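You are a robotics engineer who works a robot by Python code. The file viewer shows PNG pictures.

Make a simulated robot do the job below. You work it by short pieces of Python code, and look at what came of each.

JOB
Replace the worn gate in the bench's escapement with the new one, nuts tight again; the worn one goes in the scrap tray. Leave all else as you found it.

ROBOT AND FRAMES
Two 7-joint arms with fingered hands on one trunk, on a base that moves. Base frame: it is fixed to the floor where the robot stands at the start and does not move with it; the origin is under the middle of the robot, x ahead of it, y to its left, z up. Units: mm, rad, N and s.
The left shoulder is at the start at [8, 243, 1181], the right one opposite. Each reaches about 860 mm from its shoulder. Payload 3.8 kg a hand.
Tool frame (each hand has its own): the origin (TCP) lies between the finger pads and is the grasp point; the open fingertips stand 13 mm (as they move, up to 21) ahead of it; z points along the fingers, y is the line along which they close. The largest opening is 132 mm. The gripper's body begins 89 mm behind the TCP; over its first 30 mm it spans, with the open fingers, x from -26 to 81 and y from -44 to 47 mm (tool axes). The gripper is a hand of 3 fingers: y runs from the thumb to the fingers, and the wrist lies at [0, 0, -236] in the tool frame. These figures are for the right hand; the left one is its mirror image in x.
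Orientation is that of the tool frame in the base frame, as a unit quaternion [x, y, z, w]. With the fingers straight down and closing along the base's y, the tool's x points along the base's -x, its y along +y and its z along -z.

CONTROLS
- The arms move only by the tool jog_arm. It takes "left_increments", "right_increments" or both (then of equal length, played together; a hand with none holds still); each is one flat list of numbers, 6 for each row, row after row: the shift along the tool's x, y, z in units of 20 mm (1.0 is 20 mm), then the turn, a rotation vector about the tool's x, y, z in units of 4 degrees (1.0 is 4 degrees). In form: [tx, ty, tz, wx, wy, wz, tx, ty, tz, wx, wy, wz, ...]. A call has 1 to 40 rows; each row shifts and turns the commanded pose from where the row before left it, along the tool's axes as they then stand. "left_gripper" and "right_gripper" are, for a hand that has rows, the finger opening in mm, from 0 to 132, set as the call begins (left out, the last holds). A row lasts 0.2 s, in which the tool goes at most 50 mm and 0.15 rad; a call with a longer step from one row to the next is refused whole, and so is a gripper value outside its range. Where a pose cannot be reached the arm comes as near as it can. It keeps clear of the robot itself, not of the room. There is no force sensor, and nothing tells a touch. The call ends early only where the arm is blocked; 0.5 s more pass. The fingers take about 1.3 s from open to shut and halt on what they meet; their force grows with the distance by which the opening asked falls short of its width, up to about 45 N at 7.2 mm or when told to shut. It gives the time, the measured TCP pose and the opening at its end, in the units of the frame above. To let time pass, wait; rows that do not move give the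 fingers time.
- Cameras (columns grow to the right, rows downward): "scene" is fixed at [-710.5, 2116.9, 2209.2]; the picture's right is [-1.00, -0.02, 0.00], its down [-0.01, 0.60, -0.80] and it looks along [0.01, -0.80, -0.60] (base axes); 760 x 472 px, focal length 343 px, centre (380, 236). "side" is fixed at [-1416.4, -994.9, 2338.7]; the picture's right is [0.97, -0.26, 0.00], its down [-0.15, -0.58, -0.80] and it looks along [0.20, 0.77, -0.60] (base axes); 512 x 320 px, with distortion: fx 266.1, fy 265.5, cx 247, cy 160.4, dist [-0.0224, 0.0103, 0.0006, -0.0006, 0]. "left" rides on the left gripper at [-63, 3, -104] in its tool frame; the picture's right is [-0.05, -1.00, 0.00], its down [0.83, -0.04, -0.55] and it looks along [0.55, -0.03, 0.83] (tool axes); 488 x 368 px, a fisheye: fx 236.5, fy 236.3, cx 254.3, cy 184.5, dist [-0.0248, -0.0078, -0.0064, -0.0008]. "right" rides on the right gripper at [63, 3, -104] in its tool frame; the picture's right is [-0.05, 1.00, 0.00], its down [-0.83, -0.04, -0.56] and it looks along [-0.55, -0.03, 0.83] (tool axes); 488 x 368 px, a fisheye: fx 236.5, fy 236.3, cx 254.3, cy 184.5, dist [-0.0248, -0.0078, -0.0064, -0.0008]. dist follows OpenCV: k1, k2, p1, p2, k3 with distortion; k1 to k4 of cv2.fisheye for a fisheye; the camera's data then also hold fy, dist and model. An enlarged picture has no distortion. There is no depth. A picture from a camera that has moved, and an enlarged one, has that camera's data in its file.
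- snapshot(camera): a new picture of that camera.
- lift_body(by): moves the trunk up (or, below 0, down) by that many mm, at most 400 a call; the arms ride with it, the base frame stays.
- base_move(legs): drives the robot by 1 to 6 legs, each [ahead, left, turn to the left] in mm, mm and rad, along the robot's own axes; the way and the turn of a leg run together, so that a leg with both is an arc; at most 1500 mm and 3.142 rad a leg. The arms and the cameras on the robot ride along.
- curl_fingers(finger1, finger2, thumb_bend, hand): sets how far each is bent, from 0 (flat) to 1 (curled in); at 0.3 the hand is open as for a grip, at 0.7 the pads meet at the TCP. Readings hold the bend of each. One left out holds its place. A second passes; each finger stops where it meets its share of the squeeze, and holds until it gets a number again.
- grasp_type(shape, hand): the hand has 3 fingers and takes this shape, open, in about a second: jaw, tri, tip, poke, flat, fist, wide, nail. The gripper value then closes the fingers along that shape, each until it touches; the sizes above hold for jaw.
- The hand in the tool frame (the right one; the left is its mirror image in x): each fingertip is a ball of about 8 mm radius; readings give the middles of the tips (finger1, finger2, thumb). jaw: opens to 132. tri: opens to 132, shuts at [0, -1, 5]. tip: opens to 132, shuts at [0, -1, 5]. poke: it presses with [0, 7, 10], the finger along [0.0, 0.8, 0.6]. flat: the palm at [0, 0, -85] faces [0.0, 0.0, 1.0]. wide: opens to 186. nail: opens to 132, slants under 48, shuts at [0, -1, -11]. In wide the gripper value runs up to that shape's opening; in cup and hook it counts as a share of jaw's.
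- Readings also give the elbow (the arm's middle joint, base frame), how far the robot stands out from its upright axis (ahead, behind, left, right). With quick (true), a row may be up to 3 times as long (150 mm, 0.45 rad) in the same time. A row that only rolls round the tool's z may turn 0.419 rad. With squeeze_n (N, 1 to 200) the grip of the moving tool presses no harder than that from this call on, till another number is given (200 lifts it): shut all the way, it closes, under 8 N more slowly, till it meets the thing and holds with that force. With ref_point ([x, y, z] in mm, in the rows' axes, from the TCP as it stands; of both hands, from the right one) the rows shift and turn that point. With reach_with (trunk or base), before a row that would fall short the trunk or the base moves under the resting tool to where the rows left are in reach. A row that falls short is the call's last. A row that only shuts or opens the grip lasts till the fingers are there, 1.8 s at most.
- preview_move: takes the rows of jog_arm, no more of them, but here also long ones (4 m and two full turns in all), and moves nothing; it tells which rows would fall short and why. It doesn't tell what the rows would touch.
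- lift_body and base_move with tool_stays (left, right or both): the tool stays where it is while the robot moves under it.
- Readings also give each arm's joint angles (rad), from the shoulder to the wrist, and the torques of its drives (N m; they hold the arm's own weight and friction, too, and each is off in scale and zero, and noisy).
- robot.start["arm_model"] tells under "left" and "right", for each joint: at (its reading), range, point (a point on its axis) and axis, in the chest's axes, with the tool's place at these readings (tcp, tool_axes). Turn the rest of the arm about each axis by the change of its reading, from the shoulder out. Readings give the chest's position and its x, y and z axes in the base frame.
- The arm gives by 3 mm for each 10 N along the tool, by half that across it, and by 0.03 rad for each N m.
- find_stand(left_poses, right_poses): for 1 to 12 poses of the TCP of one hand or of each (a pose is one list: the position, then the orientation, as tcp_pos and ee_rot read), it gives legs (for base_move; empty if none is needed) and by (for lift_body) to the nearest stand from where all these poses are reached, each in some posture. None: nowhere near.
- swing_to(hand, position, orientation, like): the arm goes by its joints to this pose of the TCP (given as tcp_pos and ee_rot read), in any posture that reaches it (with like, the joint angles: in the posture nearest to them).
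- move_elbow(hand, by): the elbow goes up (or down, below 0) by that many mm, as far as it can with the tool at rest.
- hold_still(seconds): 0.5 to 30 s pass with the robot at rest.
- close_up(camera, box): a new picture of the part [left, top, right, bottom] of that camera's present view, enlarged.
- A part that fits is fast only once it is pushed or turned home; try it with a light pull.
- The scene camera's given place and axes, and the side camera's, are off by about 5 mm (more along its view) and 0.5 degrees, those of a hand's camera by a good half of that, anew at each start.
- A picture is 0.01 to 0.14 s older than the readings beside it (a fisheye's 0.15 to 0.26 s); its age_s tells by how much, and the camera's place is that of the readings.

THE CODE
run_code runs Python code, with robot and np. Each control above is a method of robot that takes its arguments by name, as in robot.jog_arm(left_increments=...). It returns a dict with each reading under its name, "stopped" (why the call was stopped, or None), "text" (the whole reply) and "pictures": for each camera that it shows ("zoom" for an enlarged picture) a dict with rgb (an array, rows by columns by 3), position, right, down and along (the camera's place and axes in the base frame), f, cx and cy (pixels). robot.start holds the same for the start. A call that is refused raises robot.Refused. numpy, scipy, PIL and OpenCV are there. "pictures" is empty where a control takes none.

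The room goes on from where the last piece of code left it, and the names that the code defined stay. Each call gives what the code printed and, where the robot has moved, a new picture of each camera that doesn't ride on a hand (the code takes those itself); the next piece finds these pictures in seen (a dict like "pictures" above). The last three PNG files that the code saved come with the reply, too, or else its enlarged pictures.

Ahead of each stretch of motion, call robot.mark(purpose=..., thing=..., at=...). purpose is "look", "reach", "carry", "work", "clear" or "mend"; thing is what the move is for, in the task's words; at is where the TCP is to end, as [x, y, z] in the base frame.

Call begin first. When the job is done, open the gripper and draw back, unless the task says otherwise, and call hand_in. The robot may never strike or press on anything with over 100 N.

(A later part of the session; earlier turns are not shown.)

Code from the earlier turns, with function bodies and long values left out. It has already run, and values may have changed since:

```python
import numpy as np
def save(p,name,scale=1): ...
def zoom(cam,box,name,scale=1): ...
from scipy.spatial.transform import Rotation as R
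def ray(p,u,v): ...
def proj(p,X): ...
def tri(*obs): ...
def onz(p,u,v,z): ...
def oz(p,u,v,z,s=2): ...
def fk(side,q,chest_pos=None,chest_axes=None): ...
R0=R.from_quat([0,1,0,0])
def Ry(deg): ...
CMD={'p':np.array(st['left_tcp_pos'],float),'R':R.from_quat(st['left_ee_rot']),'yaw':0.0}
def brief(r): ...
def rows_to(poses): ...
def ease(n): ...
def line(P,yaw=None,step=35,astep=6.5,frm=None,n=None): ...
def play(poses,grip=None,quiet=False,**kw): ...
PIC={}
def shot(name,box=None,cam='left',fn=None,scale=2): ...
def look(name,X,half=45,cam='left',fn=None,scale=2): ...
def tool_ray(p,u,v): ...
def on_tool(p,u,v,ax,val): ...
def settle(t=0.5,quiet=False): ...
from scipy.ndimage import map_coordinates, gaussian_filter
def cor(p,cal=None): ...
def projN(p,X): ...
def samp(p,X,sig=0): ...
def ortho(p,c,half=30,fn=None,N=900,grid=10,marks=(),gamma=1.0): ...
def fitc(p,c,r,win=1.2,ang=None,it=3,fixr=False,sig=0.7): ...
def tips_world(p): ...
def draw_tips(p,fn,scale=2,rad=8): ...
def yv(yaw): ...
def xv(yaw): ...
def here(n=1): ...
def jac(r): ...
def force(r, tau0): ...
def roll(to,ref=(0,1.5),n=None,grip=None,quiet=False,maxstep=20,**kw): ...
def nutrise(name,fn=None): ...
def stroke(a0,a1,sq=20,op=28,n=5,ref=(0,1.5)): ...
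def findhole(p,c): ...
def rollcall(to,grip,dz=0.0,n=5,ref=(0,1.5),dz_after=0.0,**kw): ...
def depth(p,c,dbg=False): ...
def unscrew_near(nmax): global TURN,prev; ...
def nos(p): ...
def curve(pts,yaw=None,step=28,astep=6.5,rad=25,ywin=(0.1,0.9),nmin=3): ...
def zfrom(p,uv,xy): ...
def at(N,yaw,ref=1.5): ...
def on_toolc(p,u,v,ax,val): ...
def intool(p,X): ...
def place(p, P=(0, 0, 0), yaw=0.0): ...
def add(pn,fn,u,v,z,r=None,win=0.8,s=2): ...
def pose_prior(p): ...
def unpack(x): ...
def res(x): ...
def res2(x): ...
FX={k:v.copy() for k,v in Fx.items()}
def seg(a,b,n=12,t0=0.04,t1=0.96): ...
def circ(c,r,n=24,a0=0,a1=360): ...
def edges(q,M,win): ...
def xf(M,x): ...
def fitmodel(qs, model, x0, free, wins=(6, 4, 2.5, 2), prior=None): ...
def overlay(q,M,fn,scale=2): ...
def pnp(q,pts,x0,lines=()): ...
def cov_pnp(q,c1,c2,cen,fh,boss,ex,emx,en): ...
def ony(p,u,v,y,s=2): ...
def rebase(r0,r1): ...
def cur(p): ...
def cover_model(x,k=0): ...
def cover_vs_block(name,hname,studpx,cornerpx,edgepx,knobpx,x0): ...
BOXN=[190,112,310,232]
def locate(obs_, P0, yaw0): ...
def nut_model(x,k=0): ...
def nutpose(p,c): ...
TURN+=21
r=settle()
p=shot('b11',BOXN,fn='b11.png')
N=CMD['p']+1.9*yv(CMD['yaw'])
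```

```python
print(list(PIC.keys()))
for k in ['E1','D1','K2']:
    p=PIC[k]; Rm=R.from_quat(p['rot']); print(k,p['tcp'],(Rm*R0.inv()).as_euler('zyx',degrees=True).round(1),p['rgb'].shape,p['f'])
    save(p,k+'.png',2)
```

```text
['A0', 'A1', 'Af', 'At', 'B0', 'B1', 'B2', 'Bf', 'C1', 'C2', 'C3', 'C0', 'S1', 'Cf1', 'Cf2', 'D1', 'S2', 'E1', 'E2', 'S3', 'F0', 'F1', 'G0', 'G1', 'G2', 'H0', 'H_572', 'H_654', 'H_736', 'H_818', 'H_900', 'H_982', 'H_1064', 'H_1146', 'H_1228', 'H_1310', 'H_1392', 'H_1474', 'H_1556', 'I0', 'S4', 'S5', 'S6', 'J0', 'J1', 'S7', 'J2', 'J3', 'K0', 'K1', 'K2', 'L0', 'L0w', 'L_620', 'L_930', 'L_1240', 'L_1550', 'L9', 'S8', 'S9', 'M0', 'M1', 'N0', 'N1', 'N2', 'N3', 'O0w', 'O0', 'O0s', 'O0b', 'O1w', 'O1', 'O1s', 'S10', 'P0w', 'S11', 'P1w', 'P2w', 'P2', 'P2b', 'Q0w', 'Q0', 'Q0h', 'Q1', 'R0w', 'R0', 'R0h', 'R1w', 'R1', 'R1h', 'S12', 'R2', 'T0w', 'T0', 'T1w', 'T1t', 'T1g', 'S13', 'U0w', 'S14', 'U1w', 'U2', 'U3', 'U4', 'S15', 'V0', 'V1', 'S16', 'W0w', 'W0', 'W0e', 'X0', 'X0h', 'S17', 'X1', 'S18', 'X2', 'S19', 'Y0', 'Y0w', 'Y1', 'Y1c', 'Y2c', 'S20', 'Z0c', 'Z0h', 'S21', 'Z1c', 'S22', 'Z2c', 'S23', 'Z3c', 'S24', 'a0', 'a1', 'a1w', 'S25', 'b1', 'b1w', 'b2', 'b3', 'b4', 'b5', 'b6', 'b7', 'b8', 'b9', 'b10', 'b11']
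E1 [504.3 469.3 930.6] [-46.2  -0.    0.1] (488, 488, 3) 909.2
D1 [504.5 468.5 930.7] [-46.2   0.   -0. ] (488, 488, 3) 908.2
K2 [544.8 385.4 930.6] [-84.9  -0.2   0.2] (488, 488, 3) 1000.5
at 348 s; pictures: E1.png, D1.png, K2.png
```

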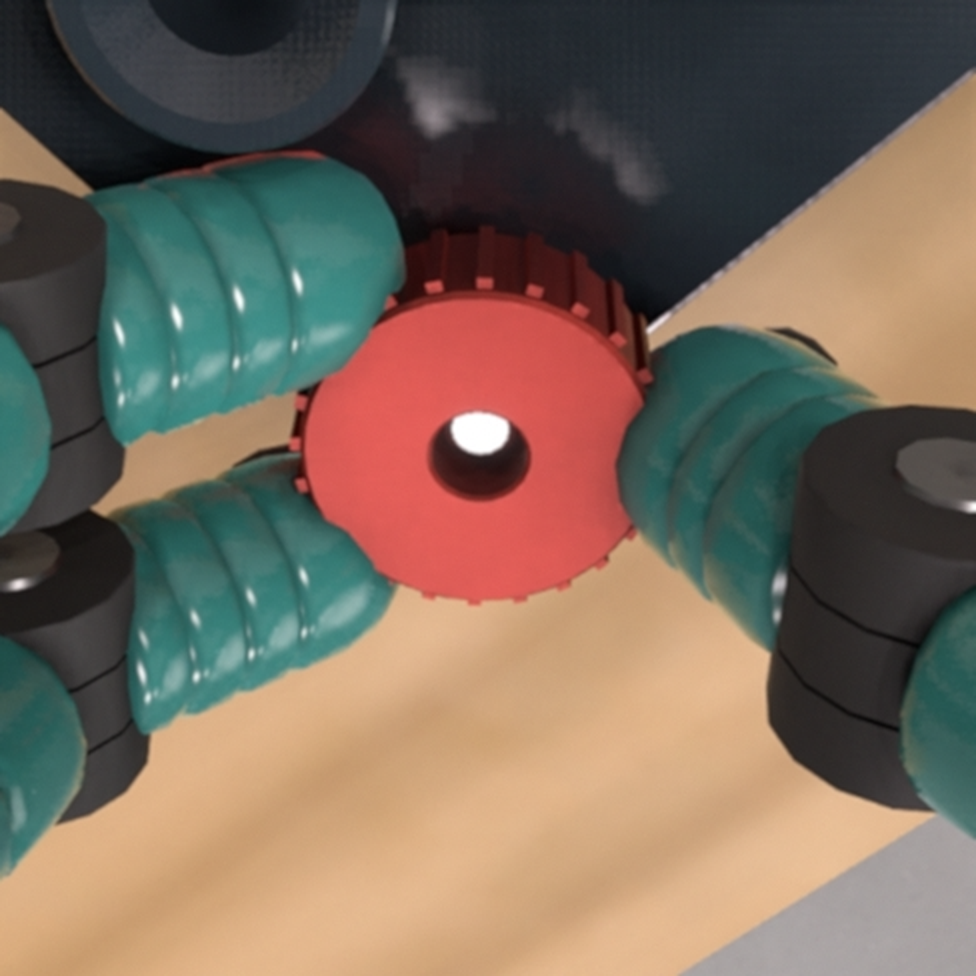

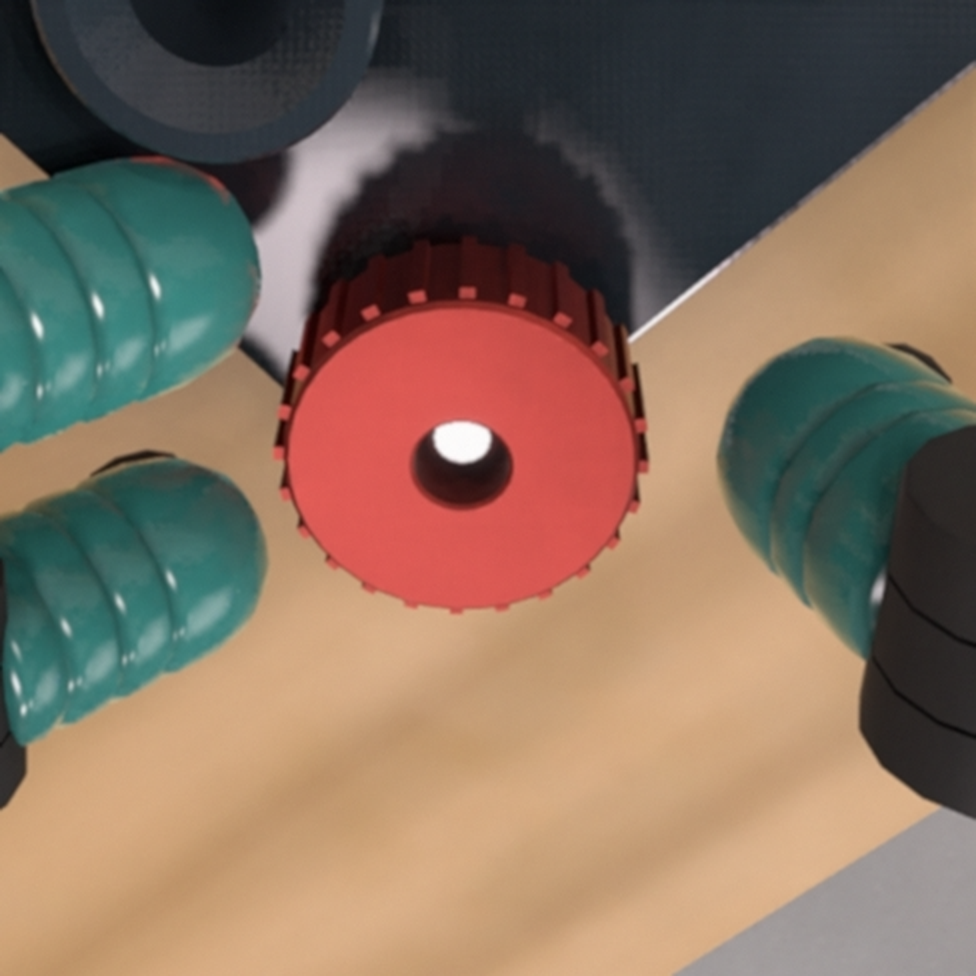

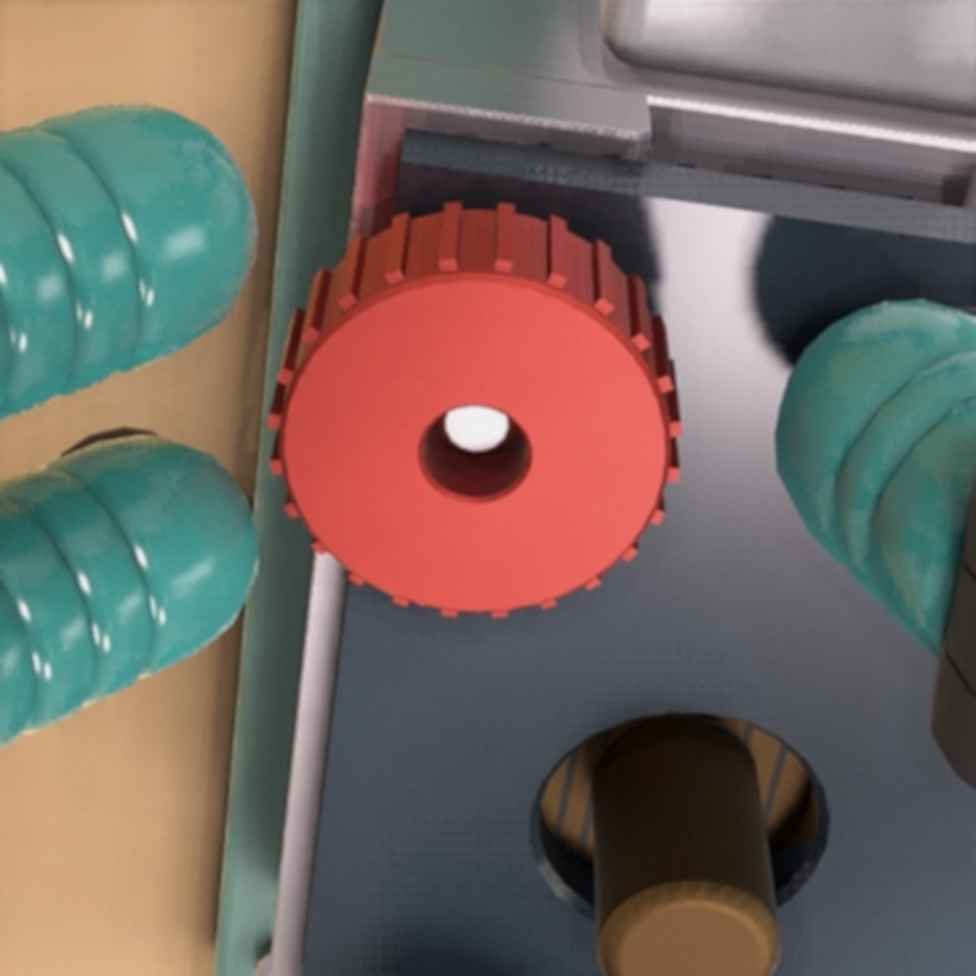

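```python
for k in ['E1','D1','b7','b11']:
    p=PIC[k]
    q=place(p,np.array([504.2,468.4,930.1]),-46)
    print(k,depth(q,(505.7,469.8,930.1)))
# finer: radial intensity profile along the picture's down axis through the hole
import cv2
def prof(k):
    p=PIC[k]; q=place(p,np.array([504.2,468.4,930.1]),-46); h=findhole(q,(505.7,469.8,930.1)); qq=cor(q)
    o=qq['position']; d=o[:2]-h[0][:2]; d/=np.linalg.norm(d)
    s=np.arange(-5,5,0.05); X=np.c_[h[0][0]+d[0]*s,h[0][1]+d[1]*s,np.full(len(s),930.1)]
    I=samp(qq,X).astype(float); g=I[:,1]
    top=g.max(); idx=np.where(g>(top+g.min())/2)[0]
    red=I[:,0]; j=np.where((s>2)&(red>150))[0][0]
    return round(s[idx[0]],2),round(s[idx[-1]],2),round(s[j],2),top
for k in ['E1','D1','b7','b11']: print(k,prof(k))
```

```text
E1 (3.55, (array([505.52, 469.74, 930.1 ]), 3.53, 0.93))
D1 (3.62, (array([505.5 , 468.96, 930.1 ]), 3.5, 0.93))
b7 (3.63, (array([506.16, 469.28, 930.1 ]), 3.55, 0.93))
b11 (3.49, (array([505.7 , 469.94, 930.1 ]), 3.52, 0.93))
E1 (np.float64(0.3), np.float64(3.65), np.float64(2.05), np.float64(255.00000000000003))
D1 (np.float64(0.3), np.float64(3.6), np.float64(2.05), np.float64(251.83930423889257))
b7 (np.float64(0.3), np.float64(3.65), np.float64(2.05), np.float64(245.99407704503537))
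b11 (np.float64(0.25), np.float64(3.6), np.float64(2.05), np.float64(255.0))
at 348 s; pictures: none, as the robot has not moved
```

```python
r=rollcall(36,28,n=5,ref=(0.1,1.9))
r=rollcall(6,0,n=3,ref=(0.1,1.9),squeeze_n=45); TURN+=30
brief(r)
r=settle()
p=shot('b12',BOXN,fn='b12.png')
N=CMD['p']+1.9*yv(CMD['yaw'])
print(depth(cur(p),(N[0]-0.4,N[1],930.2)),TURN)
def ribphase(p,c,R_=12.3):
    q=cor(p); h=findhole(p,c); c=h[0]
    o=q['position']; a0=np.arctan2(o[1]-c[1],o[0]-c[0])
    a=a0+np.radians(np.arange(-28,28,0.25))
    X=np.c_[c[0]+R_*np.cos(a),c[1]+R_*np.sin(a),np.full(len(a),c[2])]
    I=samp(q,X)[:,0].astype(float); I-=gaussian_filter(I,40)
    out={}
    for n in (24,):
        z=(I*np.hanning(len(I))*np.exp(1j*n*a)).sum(); out[n]=(round(np.degrees(np.angle(z))/n%(360/n),1),round(abs(z)))
    return out
for k,y in [('b7',-46),('b9',-5),('b10',-25),('b11',-46),('b12',6)]:
    P_=np.array([506.0,469.86,930.76])-1.9*yv(y)+[-0.4,0,-0.7]
    print(k,y,[ribphase(place(PIC[k],P_,y),(505.7,469.8,930.1),R_) for R_ in (12.2,12.5)])
```

```text
t 353.2 stop None tcp [503.7, 468.2, 930.2] cmd [506.2 467.9 930.8] yaw/tilt [6.42 0.24 0.1 ] cmdyaw 6 w 18.3
   tips [[-12.0, 17.2, 5.1], [12.1, 13.6, 3.5], [0.2, -15.3, 3.5]] q [1.042, 1.246, -0.78, 1.314, -1.696, 1.623, -1.204] tq [13.54, 10.77, 7.72, 1.12, -0.23, -1.04, -0.32]
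t 353.7 stop None tcp [503.7, 468.2, 930.2] cmd [506.2 467.9 930.8] yaw/tilt [6.31 0.37 0.44] cmdyaw 6 w 18.3
   tips [[-12.0, 17.2, 5.1], [12.1, 13.6, 3.5], [-0.3, -14.5, 1.5]] q [1.045, 1.243, -0.784, 1.311, -1.7, 1.628, -1.206] tq [14.37, 10.17, 7.67, 1.18, -0.4, -1.26, -0.28]
(3.12, (array([507.78, 470.47, 930.2 ]), 3.35, 0.69)) 1587
b7 -46 [{24: (np.float64(9.1), 57)}, {24: (np.float64(8.6), 48)}]
b9 -5 [{24: (np.float64(5.9), 116)}, {24: (np.float64(5.3), 202)}]
b10 -25 [{24: (np.float64(14.6), 125)}, {24: (np.float64(14.8), 293)}]
b11 -46 [{24: (np.float64(9.7), 194)}, {24: (np.float64(9.9), 343)}]
b12 6 [{24: (np.float64(3.7), 86)}, {24: (np.float64(6.6), 317)}]
at 354 s; pictures: scene, side, b12.png
```

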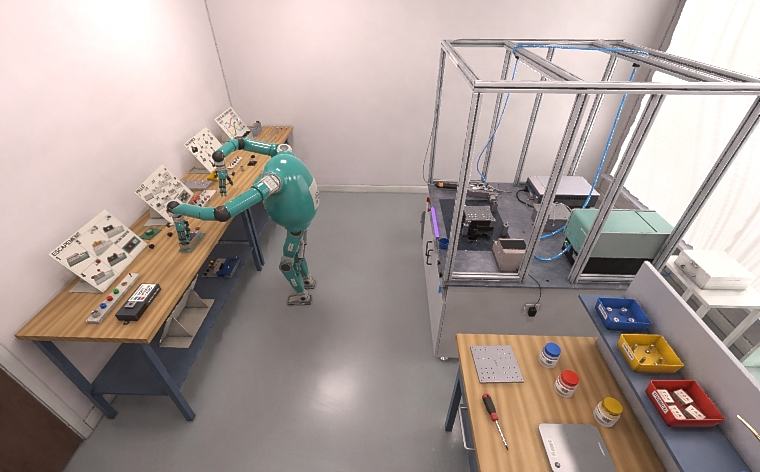

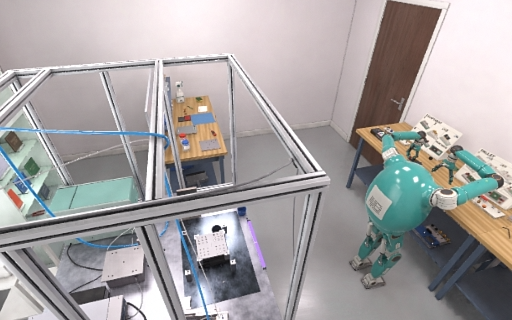

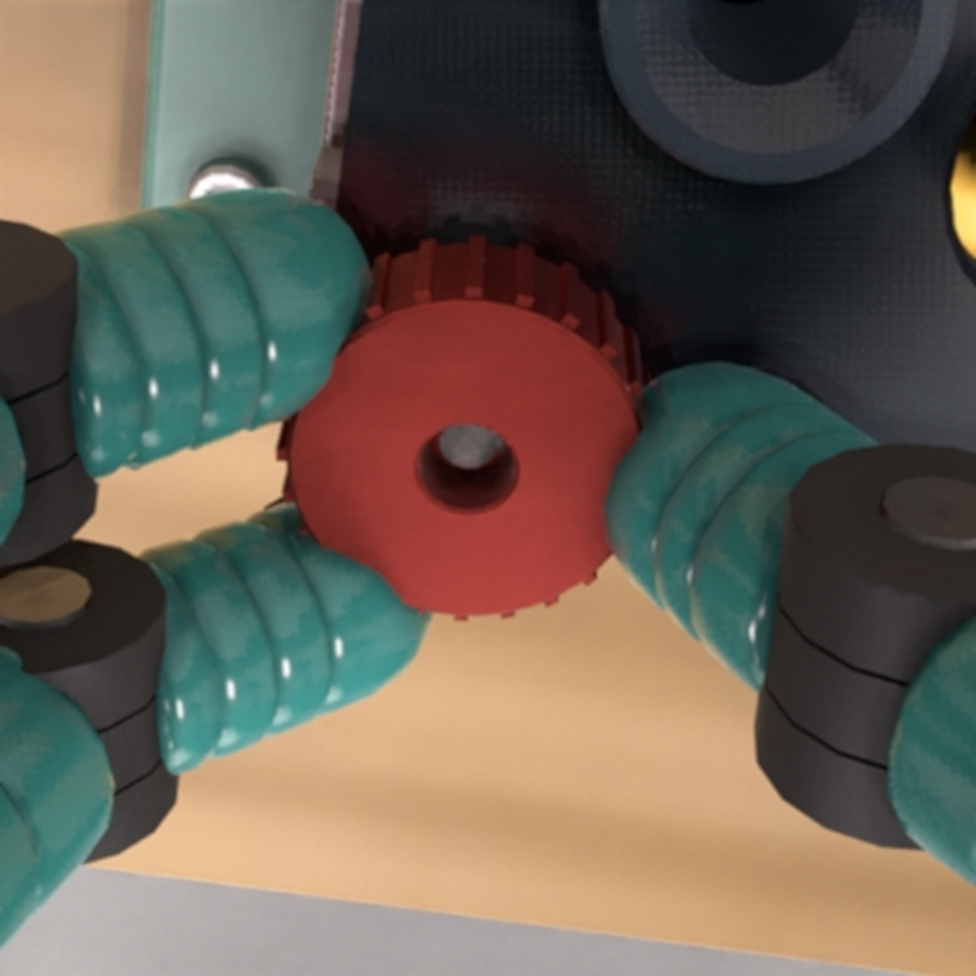

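```python
r=rollcall(-4,0,n=2,ref=(0.1,1.9),squeeze_n=45); TURN+=10
brief(r)
r=settle()
p=shot('b13',BOXN,fn='b13.png')
for k,y in [('b12',6),('b13',-4)]:
    P_=np.array([506.0,469.86,930.76])-1.9*yv(y)+[-0.4,0,-0.7]
    q=place(PIC[k],P_,y)
    print(k,y,findhole(q,(507,470,930.1)),[ribphase(q,(507,470,930.1),R_) for R_ in (12.2,12.5)])
```

```text
t 354.9 stop None tcp [503.2, 468.5, 930.2] cmd [505.9 467.9 930.8] yaw/tilt [-3.32  0.33  0.47] cmdyaw -4 w 18.3
   tips [[-12.0, 17.2, 5.1], [12.1, 13.6, 3.5], [-0.3, -14.5, 1.5]] q [1.045, 1.248, -0.789, 1.316, -1.696, 1.621, -1.374] tq [13.87, 10.66, 7.81, 1.31, -0.47, -1.41, -0.29]
t 355.4 stop None tcp [503.2, 468.6, 930.1] cmd [505.9 467.9 930.8] yaw/tilt [-3.32  0.33  0.47] cmdyaw -4 w 18.3
   tips [[-12.0, 17.2, 5.1], [12.1, 13.6, 3.5], [-0.3, -14.5, 1.5]] q [1.045, 1.248, -0.789, 1.316, -1.696, 1.621, -1.374] tq [14.12, 10.32, 7.69, 1.07, -0.43, -1.35, -0.34]
b12 6 (array([507.52, 470.5 , 930.1 ]), 3.5, 0.69) [{24: (np.float64(5.6), 45)}, {24: (np.float64(4.3), 90)}]
b13 -4 (array([507.84, 470.13, 930.1 ]), 3.35, 0.54) [{24: (np.float64(10.2), 26)}, {24: (np.float64(12.1), 287)}]
at 355 s; pictures: scene, side, b13.png
```

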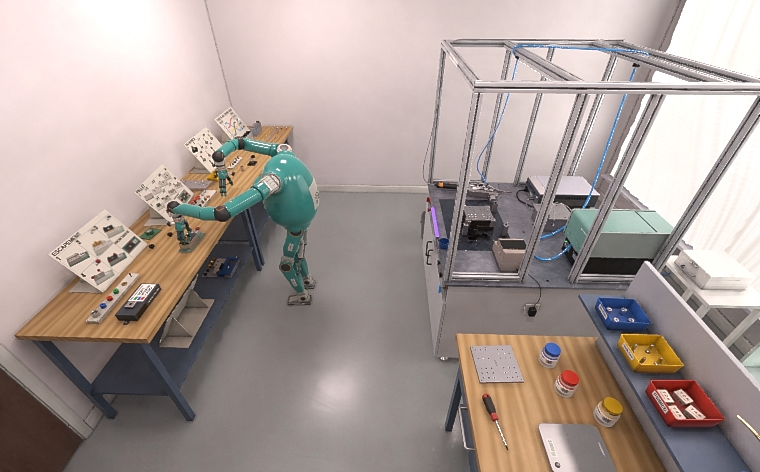

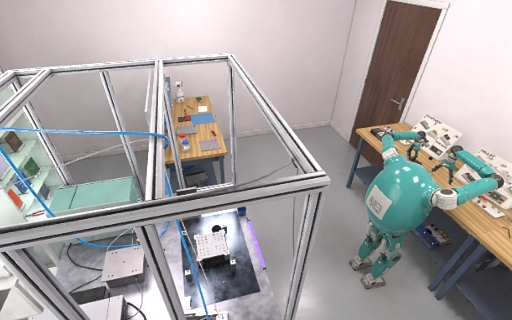

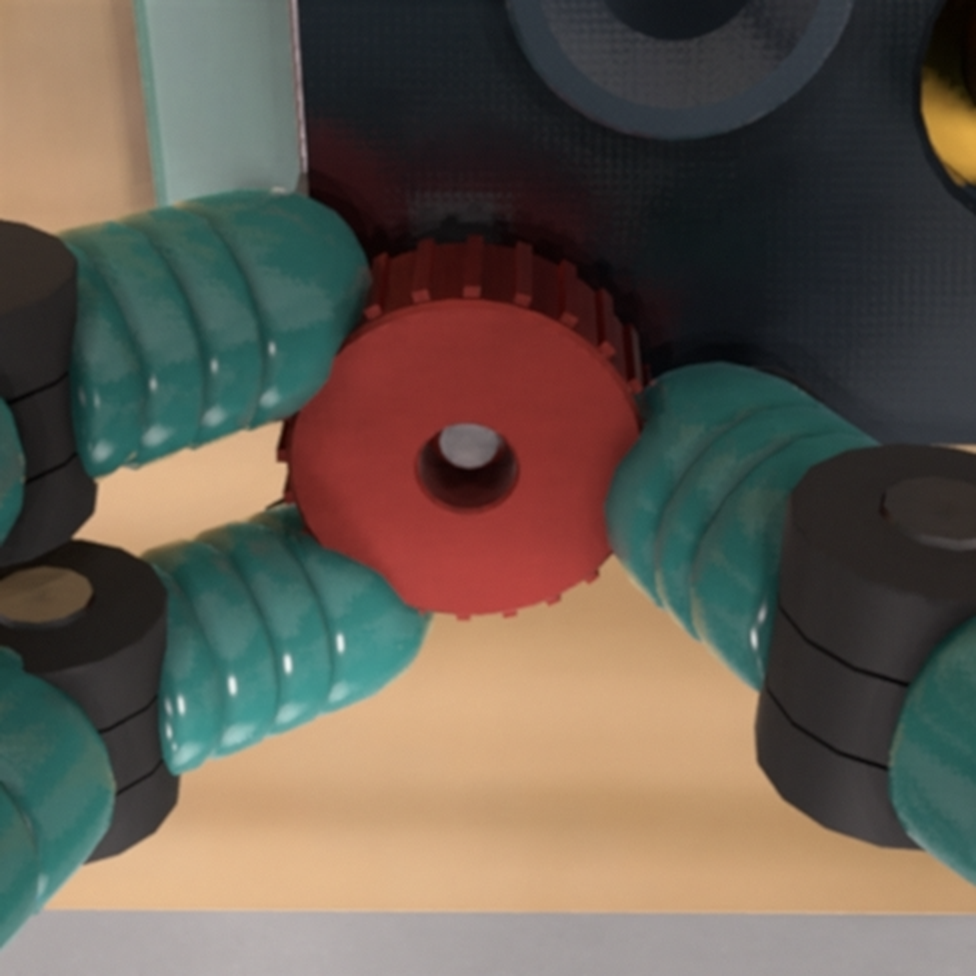

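```python
robot.mark(purpose="reach",thing="far nut on the bench",at=[556.6,263.6,876.3])
P,y=at([554.9,263.6,900],90,1.7)
p0=CMD['p'].copy()
poses=[(p0.copy(),CMD['yaw'])]+curve([p0+[0,0,38],[P[0],P[1],968],P],yaw=90,rad=[16,45],ywin=(0.2,0.8))
print([(q.round(0).tolist(),round(a)) for q,a in poses])
pv=robot.preview_move(left_increments=rows_to(poses)); print(pv['text'][:300])
```

```text
[([506.0, 468.0, 931.0], -4), ([506.0, 468.0, 935.0], -4), ([506.0, 468.0, 940.0], -4), ([506.0, 468.0, 947.0], -4), ([506.0, 468.0, 956.0], -4), ([507.0, 463.0, 965.0], -4), ([510.0, 453.0, 969.0], 1), ([513.0, 440.0, 969.0], 6), ([516.0, 427.0, 969.0], 12), ([520.0, 412.0, 969.0], 18), ([524.0, 397.0, 968.0], 25), ([528.0, 381.0, 968.0], 32), ([532.0, 365.0, 968.0], 39), ([536.0, 348.0, 968.0], 47), ([540.0, 332.0, 968.0], 54), ([544.0, 316.0, 968.0], 61), ([547.0, 301.0, 968.0], 68), ([551.0, 287.0, 965.0], 74), ([554.0, 275.0, 957.0], 80), ([556.0, 268.0, 947.0], 85), ([556.0, 265.0, 936.0], 90), ([557.0, 264.0, 925.0], 90), ([557.0, 264.0, 917.0], 90), ([557.0, 264.0, 909.0], 90), ([557.0, 264.0, 904.0], 90), ([557.0, 264.0, 900.0], 90)]
every row is in reach
left fingertips at the last pose, as now bent (base frame): [[538.0, 276.0, 894.0], [542.0, 252.0, 895.0], [570.0, 264.0, 897.0]]
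at 355 s; pictures: scene, side
```

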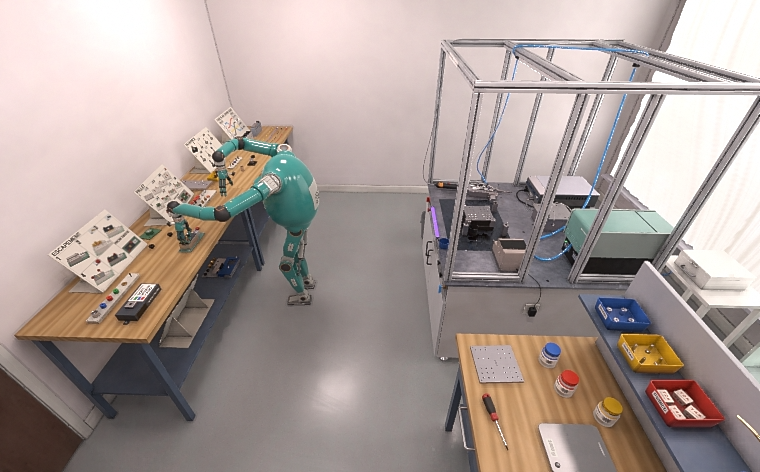

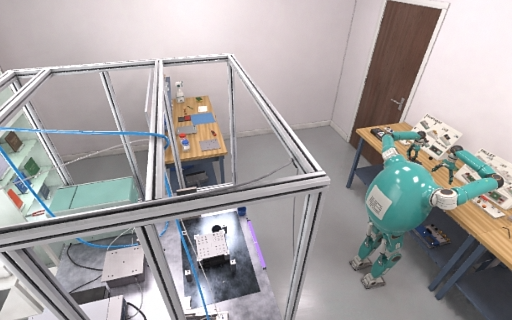

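```python
r=play(poses,grip=32)
r=settle()
p=shot('c0',fn='c0.png')
p=look('c1',np.array([554.9,263.6,875]),50,fn='c1.png')
for z in (875,875.5):
    print(findhole(cur(p),(554.9,263.6,z)))
```

```text
t 361.8 stop None tcp [554.9, 264.2, 898.4] cmd [556.6 263.6 900. ] yaw/tilt [90.    0.32  0.16] cmdyaw 90.0 w 31.7
   tips [[-12.0, 24.5, 4.6], [11.5, 23.9, 5.5], [-0.4, -25.2, 3.5]] q [1.194, 0.815, -0.836, 1.279, -1.888, 1.689, 0.604] tq [14.44, 6.5, 5.57, 1.91, -0.09, -0.15, 0.0]
t 362.3 stop None tcp [554.8, 264.2, 898.2] cmd [556.6 263.6 900. ] yaw/tilt [90.    0.32  0.16] cmdyaw 90.0 w 31.7
   tips [[-12.0, 24.5, 4.6], [11.5, 23.9, 5.5], [-0.4, -25.2, 3.5]] q [1.194, 0.815, -0.836, 1.279, -1.888, 1.689, 0.604] tq [14.96, 7.05, 5.84, 2.1, 0.01, -0.04, 0.02]
(array([554.09, 262.61, 875.  ]), 3.61, 1.0)
(array([554.09, 262.85, 875.5 ]), 3.6, 1.0)
at 362 s; pictures: scene, side, c0.png, c1.png
```

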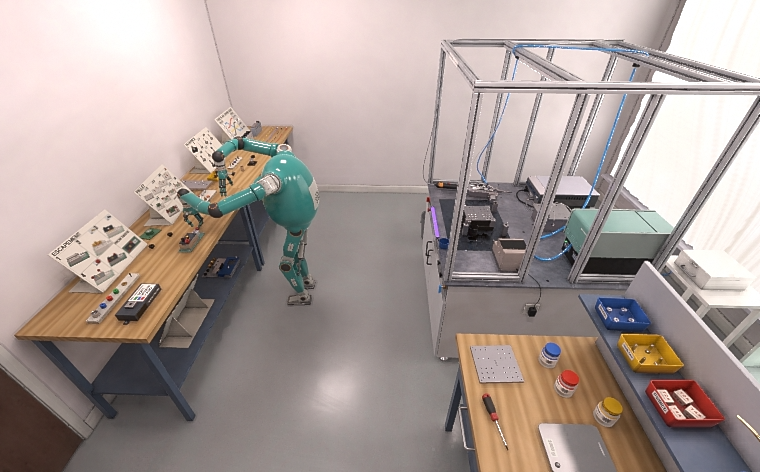

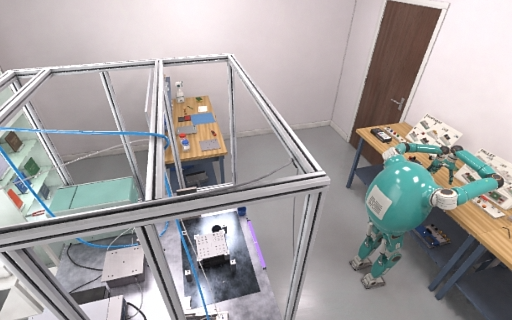

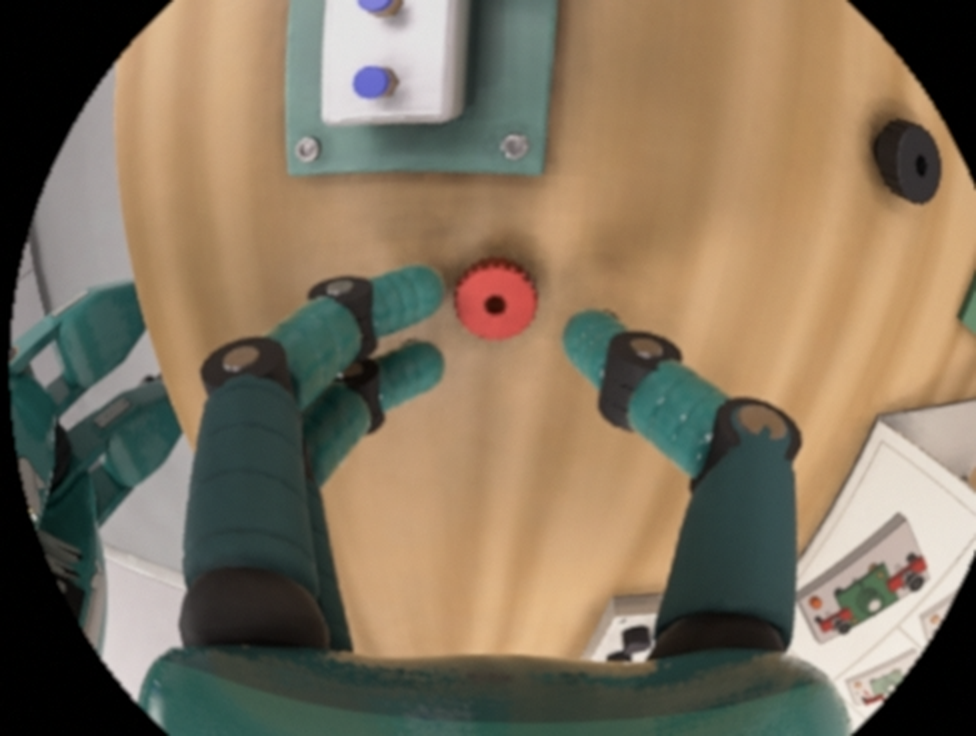

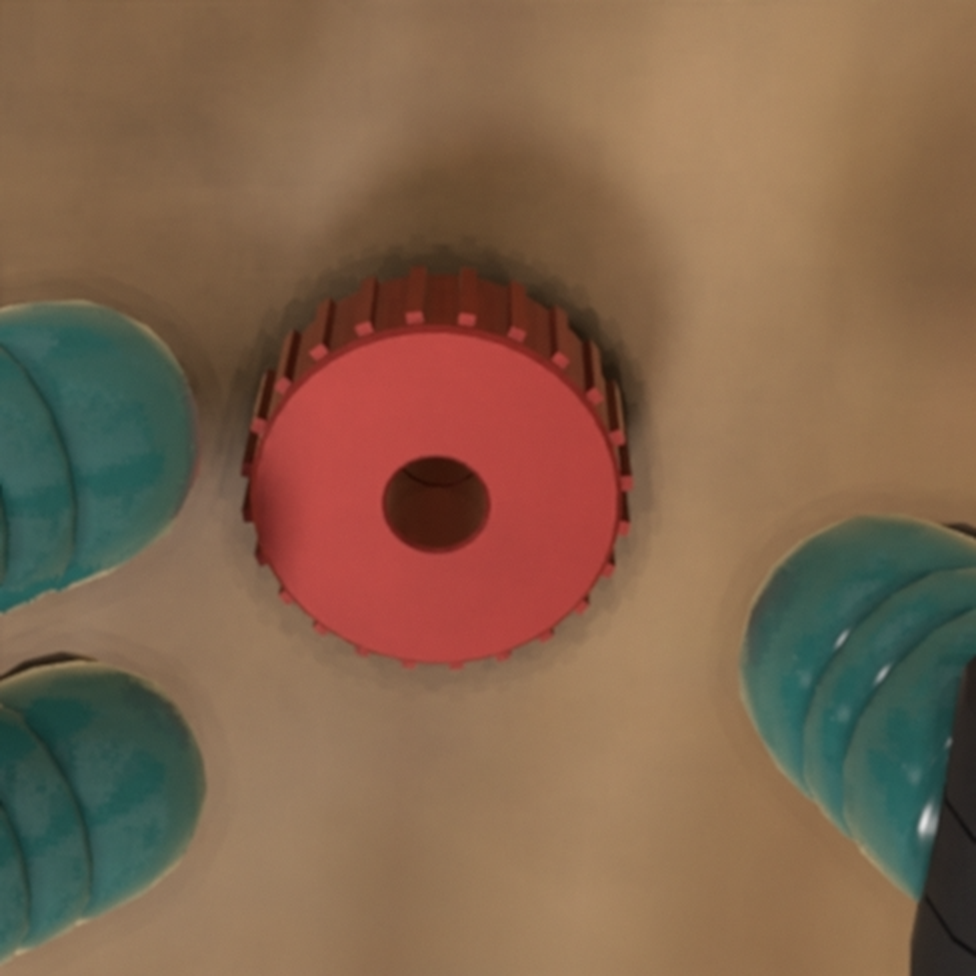

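```python
q=cur(PIC['c1'])
for z in (875,876,877):
    h=findhole(q,(554.2,263,z)); print(z,h,fitc(q,h[0],12.0,win=0.8))
q2=place(PIC['b6'],np.array([507.1,468.3,931.16])+[-0.4,0,-0.7],36)
for z in (930,930.5,931):
    h=findhole(q2,(506,470.5,z)); print(z,h,fitc(q2,h[0],12.0,win=0.8))
for k in ['M0','M1','L9']:
    print(k,PIC[k]['tcp'])
```

```text
875 (array([554.09, 262.61, 875.  ]), 3.61, 1.0) (array([554.07, 262.61, 875.  ]), 12.18, 0.78)
876 (array([554.09, 263.1 , 876.  ]), 3.58, 1.0) (array([554.07, 263.1 , 876.  ]), 12.1, 0.79)
877 (array([554.1, 263.6, 877. ]), 3.56, 1.0) (array([554.06, 263.58, 877.  ]), 12.01, 0.76)
930 (array([505.88, 470.61, 930.  ]), 3.51, 0.97) (array([505.84, 470.62, 930.  ]), 12.0, 0.77)
930.5 (array([506.11, 470.78, 930.5 ]), 3.5, 0.98) (array([506.08, 470.79, 930.5 ]), 11.95, 0.77)
931 (array([506.35, 470.95, 931.  ]), 3.48, 0.98) (array([506.32, 470.97, 931.  ]), 11.89, 0.77)
M0 [554.  263.8 876. ]
M1 [554.6 264.5 875.4]
L9 [546.2 386.7 938.3]
at 362 s; pictures: none, as the robot has not moved
```

```python
robot.mark(purpose="reach",thing="far nut on the bench",at=[556.4,263.7,877.4])
r=play(line([556.4,263.7,877.4],n=4))
r=play([here()],grip=0,squeeze_n=15)
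r=settle()
p=shot('c2',BOXN,fn='c2.png')
q=cur(p)
for z in (876,877):
    h=findhole(q,(554.2,263.6,z)); print(z,h,fitc(q,h[0],12.0,win=0.8))
```

```text
t 363.6 stop None tcp [555.2, 264.3, 875.5] cmd [556.4 263.7 877.4] yaw/tilt [90.    0.32  0.16] cmdyaw 90.0 w 31.7
   tips [[-12.0, 24.5, 4.6], [11.5, 23.9, 5.5], [-0.4, -25.2, 3.5]] q [1.166, 0.801, -0.852, 1.262, -1.908, 1.648, 0.595] tq [15.1, 6.61, 5.57, 2.38, -0.03, -0.03, 0.06]
Traceback (most recent call last):
  File "code101", line 3, in <module>
    r=play([here()],grip=0,squeeze_n=15)
  File "code8", line 27, in play
    a=dict(left_increments=rows_to(poses),**kw)
                           ~~~~~~~^^^^^^^
  File "code8", line 13, in rows_to
    for P,y in poses:
        ^^^
ValueError: not enough values to unpack (expected 2, got 1)
at 364 s; pictures: scene, side
```

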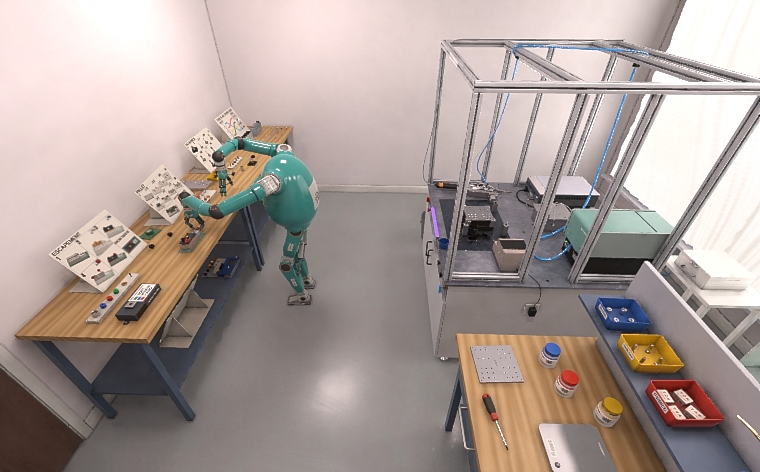

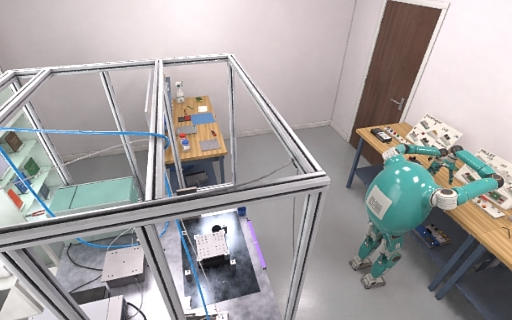

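```python
p=shot('c2a',BOXN)
q=cur(p)
for z in (876,877):
    h=findhole(q,(554.2,263.6,z)); print(z,h,fitc(q,h[0],12.0,win=0.8))
r=play(here(),grip=0,squeeze_n=15)
r=settle()
p=shot('c2',BOXN,fn='c2.png')
q=cur(p)
for z in (876,877):
    h=findhole(q,(554.2,263.6,z)); print(z,h,fitc(q,h[0],12.0,win=0.8))
```

```text
876 (array([554.09, 262.63, 876.  ]), 3.59, 0.96) (array([554.11, 262.66, 876.  ]), 12.11, 0.88)
877 (array([554.09, 263.24, 877.  ]), 3.55, 0.96) (array([554.11, 263.26, 877.  ]), 12.0, 0.89)
t 364.7 stop None tcp [555.3, 263.9, 875.7] cmd [556.4 263.7 877.4] yaw/tilt [90.    0.32  0.16] cmdyaw 90.0 w 16.9
   tips [[-11.6, 16.8, 4.8], [11.9, 17.1, 6.1], [0.1, -17.7, 3.5]] q [1.166, 0.801, -0.852, 1.262, -1.908, 1.648, 0.595] tq [14.61, 6.95, 5.7, 2.29, -0.04, -0.1, 0.03]
t 365.2 stop None tcp [555.3, 263.9, 875.7] cmd [556.4 263.7 877.4] yaw/tilt [90.    0.32  0.16] cmdyaw 90.0 w 17.3
   tips [[-11.7, 16.1, 4.9], [11.9, 17.1, 6.1], [-0.2, -16.0, 4.5]] q [1.166, 0.801, -0.852, 1.262, -1.908, 1.648, 0.595] tq [14.68, 6.96, 5.7, 2.15, -0.01, -0.04, 0.02]
876 (array([553.96, 261.81, 876.  ]), 3.62, 0.96) (array([553.96, 261.85, 876.  ]), 12.19, 0.79)
877 (array([553.97, 262.42, 877.  ]), 3.59, 0.96) (array([553.95, 262.47, 877.  ]), 12.08, 0.74)
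at 365 s; pictures: scene, side, c2.png
```

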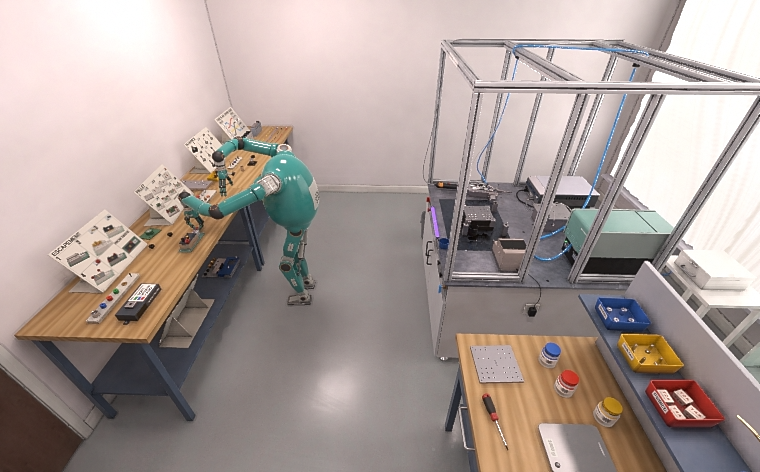

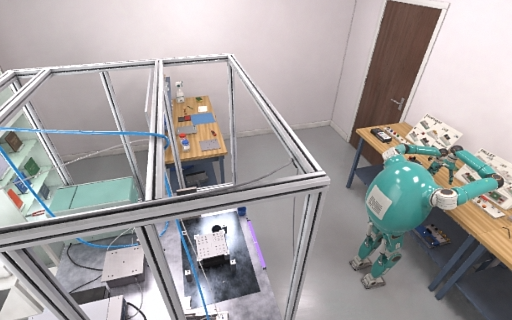

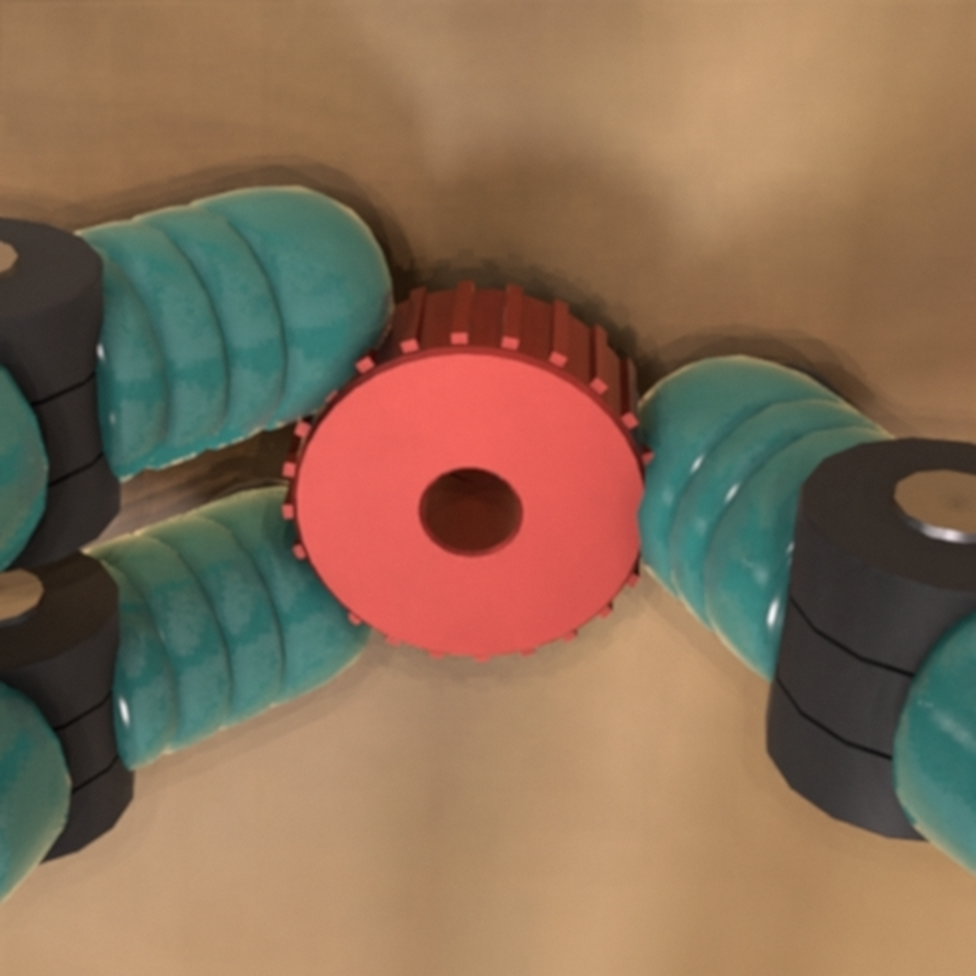

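```python
robot.mark(purpose="carry",thing="far nut onto its stud",at=[547,387,935])
P,y=at([548.2,385.7,946],225,1.9)
p0=CMD['p'].copy()
poses=curve([[p0[0],p0[1],962],[P[0],P[1],964],P],yaw=225,rad=[35,16],ywin=(0.12,0.92))
print([(q.round(0).tolist(),round(a)) for q,a in poses])
pv=robot.preview_move(left_increments=rows_to(poses)); print(pv['text'][:200])
assert 'every row' in pv['text']
r=play(poses)
r=settle(); t0=np.array(r['left_joint torques'])
p=shot('d0w',fn='d0w.png')
p=shot('d0',BOXN,fn='d0.png')
```

```text
[([556.0, 264.0, 880.0], 90), ([556.0, 264.0, 884.0], 90), ([556.0, 264.0, 888.0], 90), ([556.0, 264.0, 894.0], 94), ([556.0, 264.0, 901.0], 99), ([556.0, 264.0, 909.0], 105), ([556.0, 264.0, 918.0], 111), ([556.0, 264.0, 927.0], 117), ([556.0, 265.0, 937.0], 124), ([556.0, 268.0, 947.0], 131), ([556.0, 275.0, 955.0], 139), ([555.0, 284.0, 960.0], 146), ([554.0, 296.0, 962.0], 154), ([553.0, 307.0, 963.0], 161), ([552.0, 318.0, 963.0], 169), ([551.0, 329.0, 963.0], 176), ([551.0, 340.0, 963.0], 183), ([550.0, 350.0, 963.0], 191), ([549.0, 359.0, 964.0], 197), ([548.0, 367.0, 964.0], 204), ([548.0, 375.0, 963.0], 210), ([547.0, 382.0, 961.0], 215), ([547.0, 385.0, 957.0], 221), ([547.0, 387.0, 952.0], 225), ([547.0, 387.0, 949.0], 225), ([547.0, 387.0, 946.0], 225)]
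every row is in reach
left fingertips at the last pose, as now bent (base frame): [[548.0, 367.0, 940.0], [566.0, 384.0, 940.0], [534.0, 398.0, 941.0]]
t 370.7 stop None tcp [546.6, 387.4, 945.9] cmd [546.9 387.  946. ] yaw/tilt [-135.33    0.32   -0.13] cmdyaw 225.0 w 17.2
   tips [[-11.7, 16.1, 4.9], [11.9, 17.1, 6.1], [-0.2, -16.0, 4.5]] q [1.143, 1.019, -0.707, 1.234, -1.84, 1.756, 2.709] tq [13.49, 8.32, 5.63, 2.18, -0.01, -0.12, -0.01]
t 371.2 stop None tcp [546.5, 387.3, 945.9] cmd [546.9 387.  946. ] yaw/tilt [-135.44    0.32   -0.13] cmdyaw 225.0 w 17.2
   tips [[-11.7, 16.1, 4.9], [11.9, 17.1, 6.1], [-0.2, -16.0, 4.5]] q [1.143, 1.018, -0.707, 1.234, -1.838, 1.756, 2.709] tq [13.76, 8.7, 5.61, 1.95, 0.03, -0.08, 0.01]
at 371 s; pictures: scene, side, d0w.png, d0.png
```

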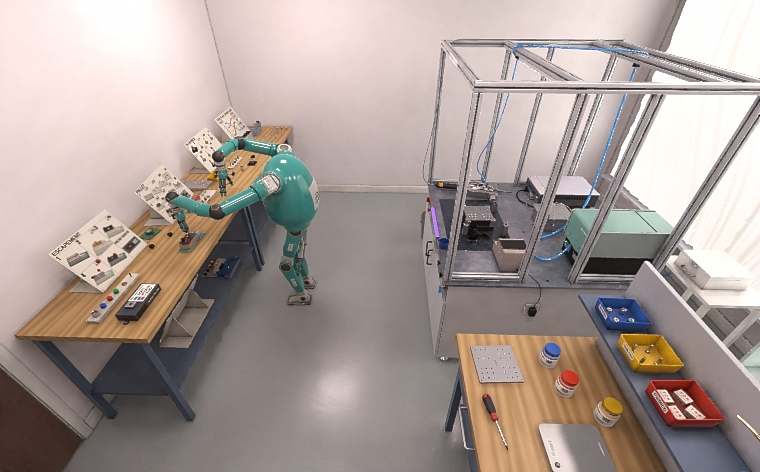

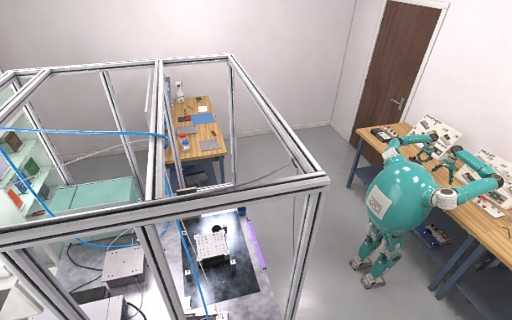

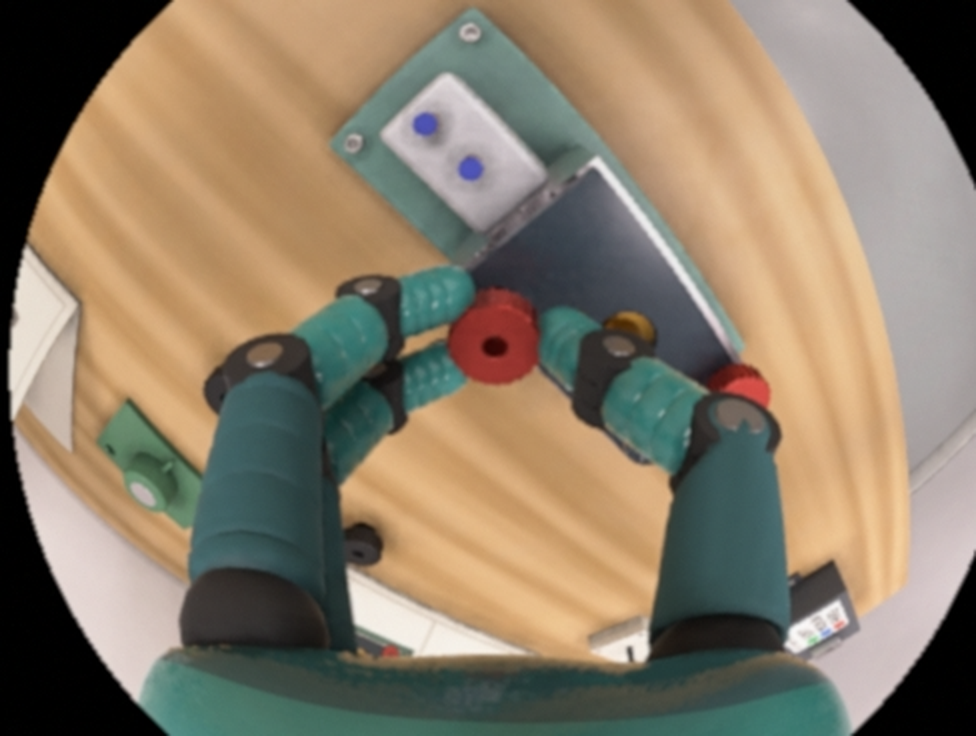

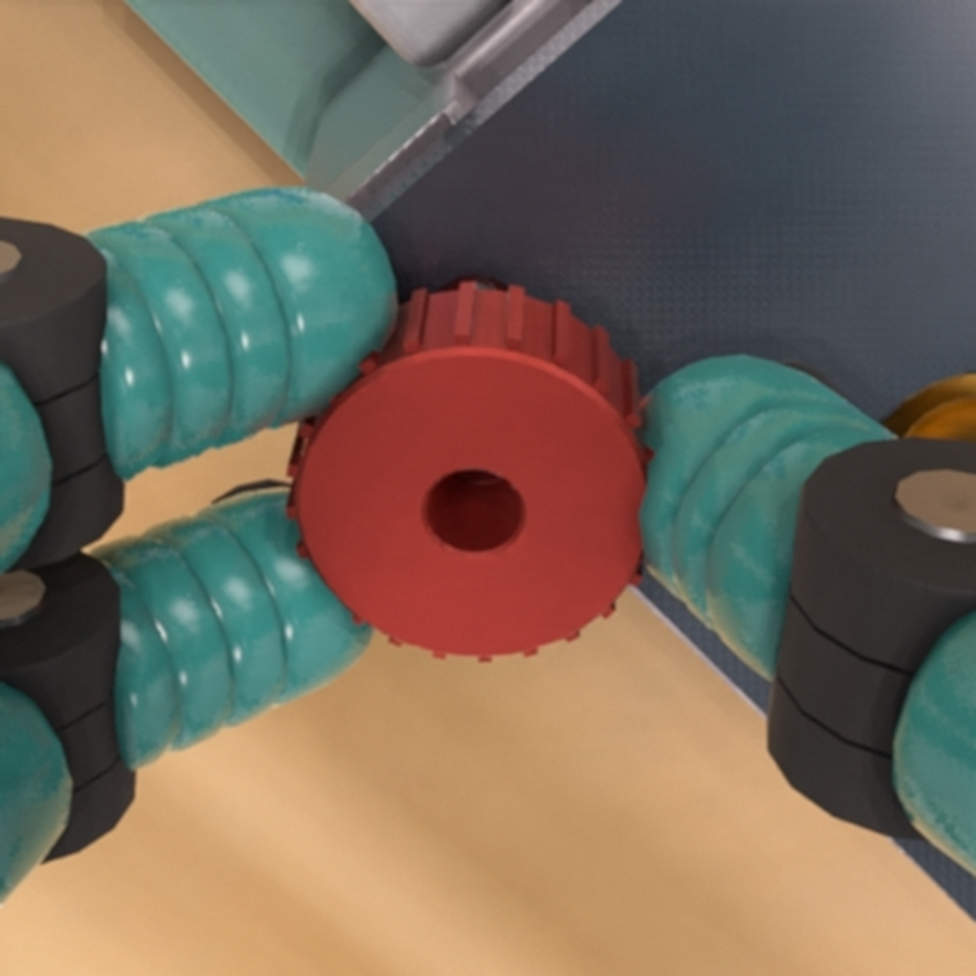

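```python
for k in ['L0','L0w','L_620','L_930','L_1240','L_1550','L9']:
    p=PIC[k]; Rm=R.from_quat(p['rot']); print(k,p['tcp'],(Rm*R0.inv()).as_euler('zyx',degrees=True).round(1),p['rgb'].shape)
p=shot('d0s',[150,0,290,140],fn='d0s.png')
q=cur(p)
for k,rr in (('s3',3.6),('s4',3.6),('f1',3.5),('f2',3.5)):
    print(k,FX[k].round(1),np.round(np.array(proj(cor(q),FX[k]))*2,1))
q=cur(PIC['d0'])
for z in (945,946,947):
    h=findhole(q,(548.2,386,z)); print(z,h,fitc(q,h[0],12.0,win=0.8))
save(PIC['L0w'],'L0w.png',2)
```

```text
L0 [544.8 387.  928.3] [-134.8   -0.1   -0.1] (488, 488, 3)
L0w [544.8 387.  928.3] [-134.8   -0.1   -0.1] (368, 488, 3)
L_620 [545.7 387.4 930.4] [-135.     0.1    0.1] (488, 488, 3)
L_930 [546.6 387.5 932.5] [-134.6   -0.1    0. ] (488, 488, 3)
L_1240 [546.4 388.3 933. ] [-135.1   -0.1    0.1] (488, 488, 3)
L_1550 [545.7 387.8 934.4] [-135.1   -0.2   -0.2] (488, 488, 3)
L9 [546.2 386.7 938.3] [-135.2   -0.2   -0.2] (488, 488, 3)
s3 [494.1 313.6 872.3] [622.5 263.7]
s4 [556.6 313.8 872.3] [343.9 620.4]
f1 [525.6 350.4 908.3] [633.1 702.1]
f2 [525.9 330.8 908.3] [519.2 576.4]
945 (array([548.77, 386.81, 945.  ]), 3.37, 0.84) (array([548.66, 386.99, 945.  ]), 12.41, 0.56)
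946 (array([548.33, 386.39, 946.  ]), 3.35, 0.86) (array([548.23, 386.46, 946.  ]), 12.35, 0.46)
947 (array([547.91, 385.95, 947.  ]), 3.31, 0.83) (array([548.08, 385.79, 947.  ]), 12.37, 0.51)
at 371 s; pictures: d0s.png, L0w.png
```

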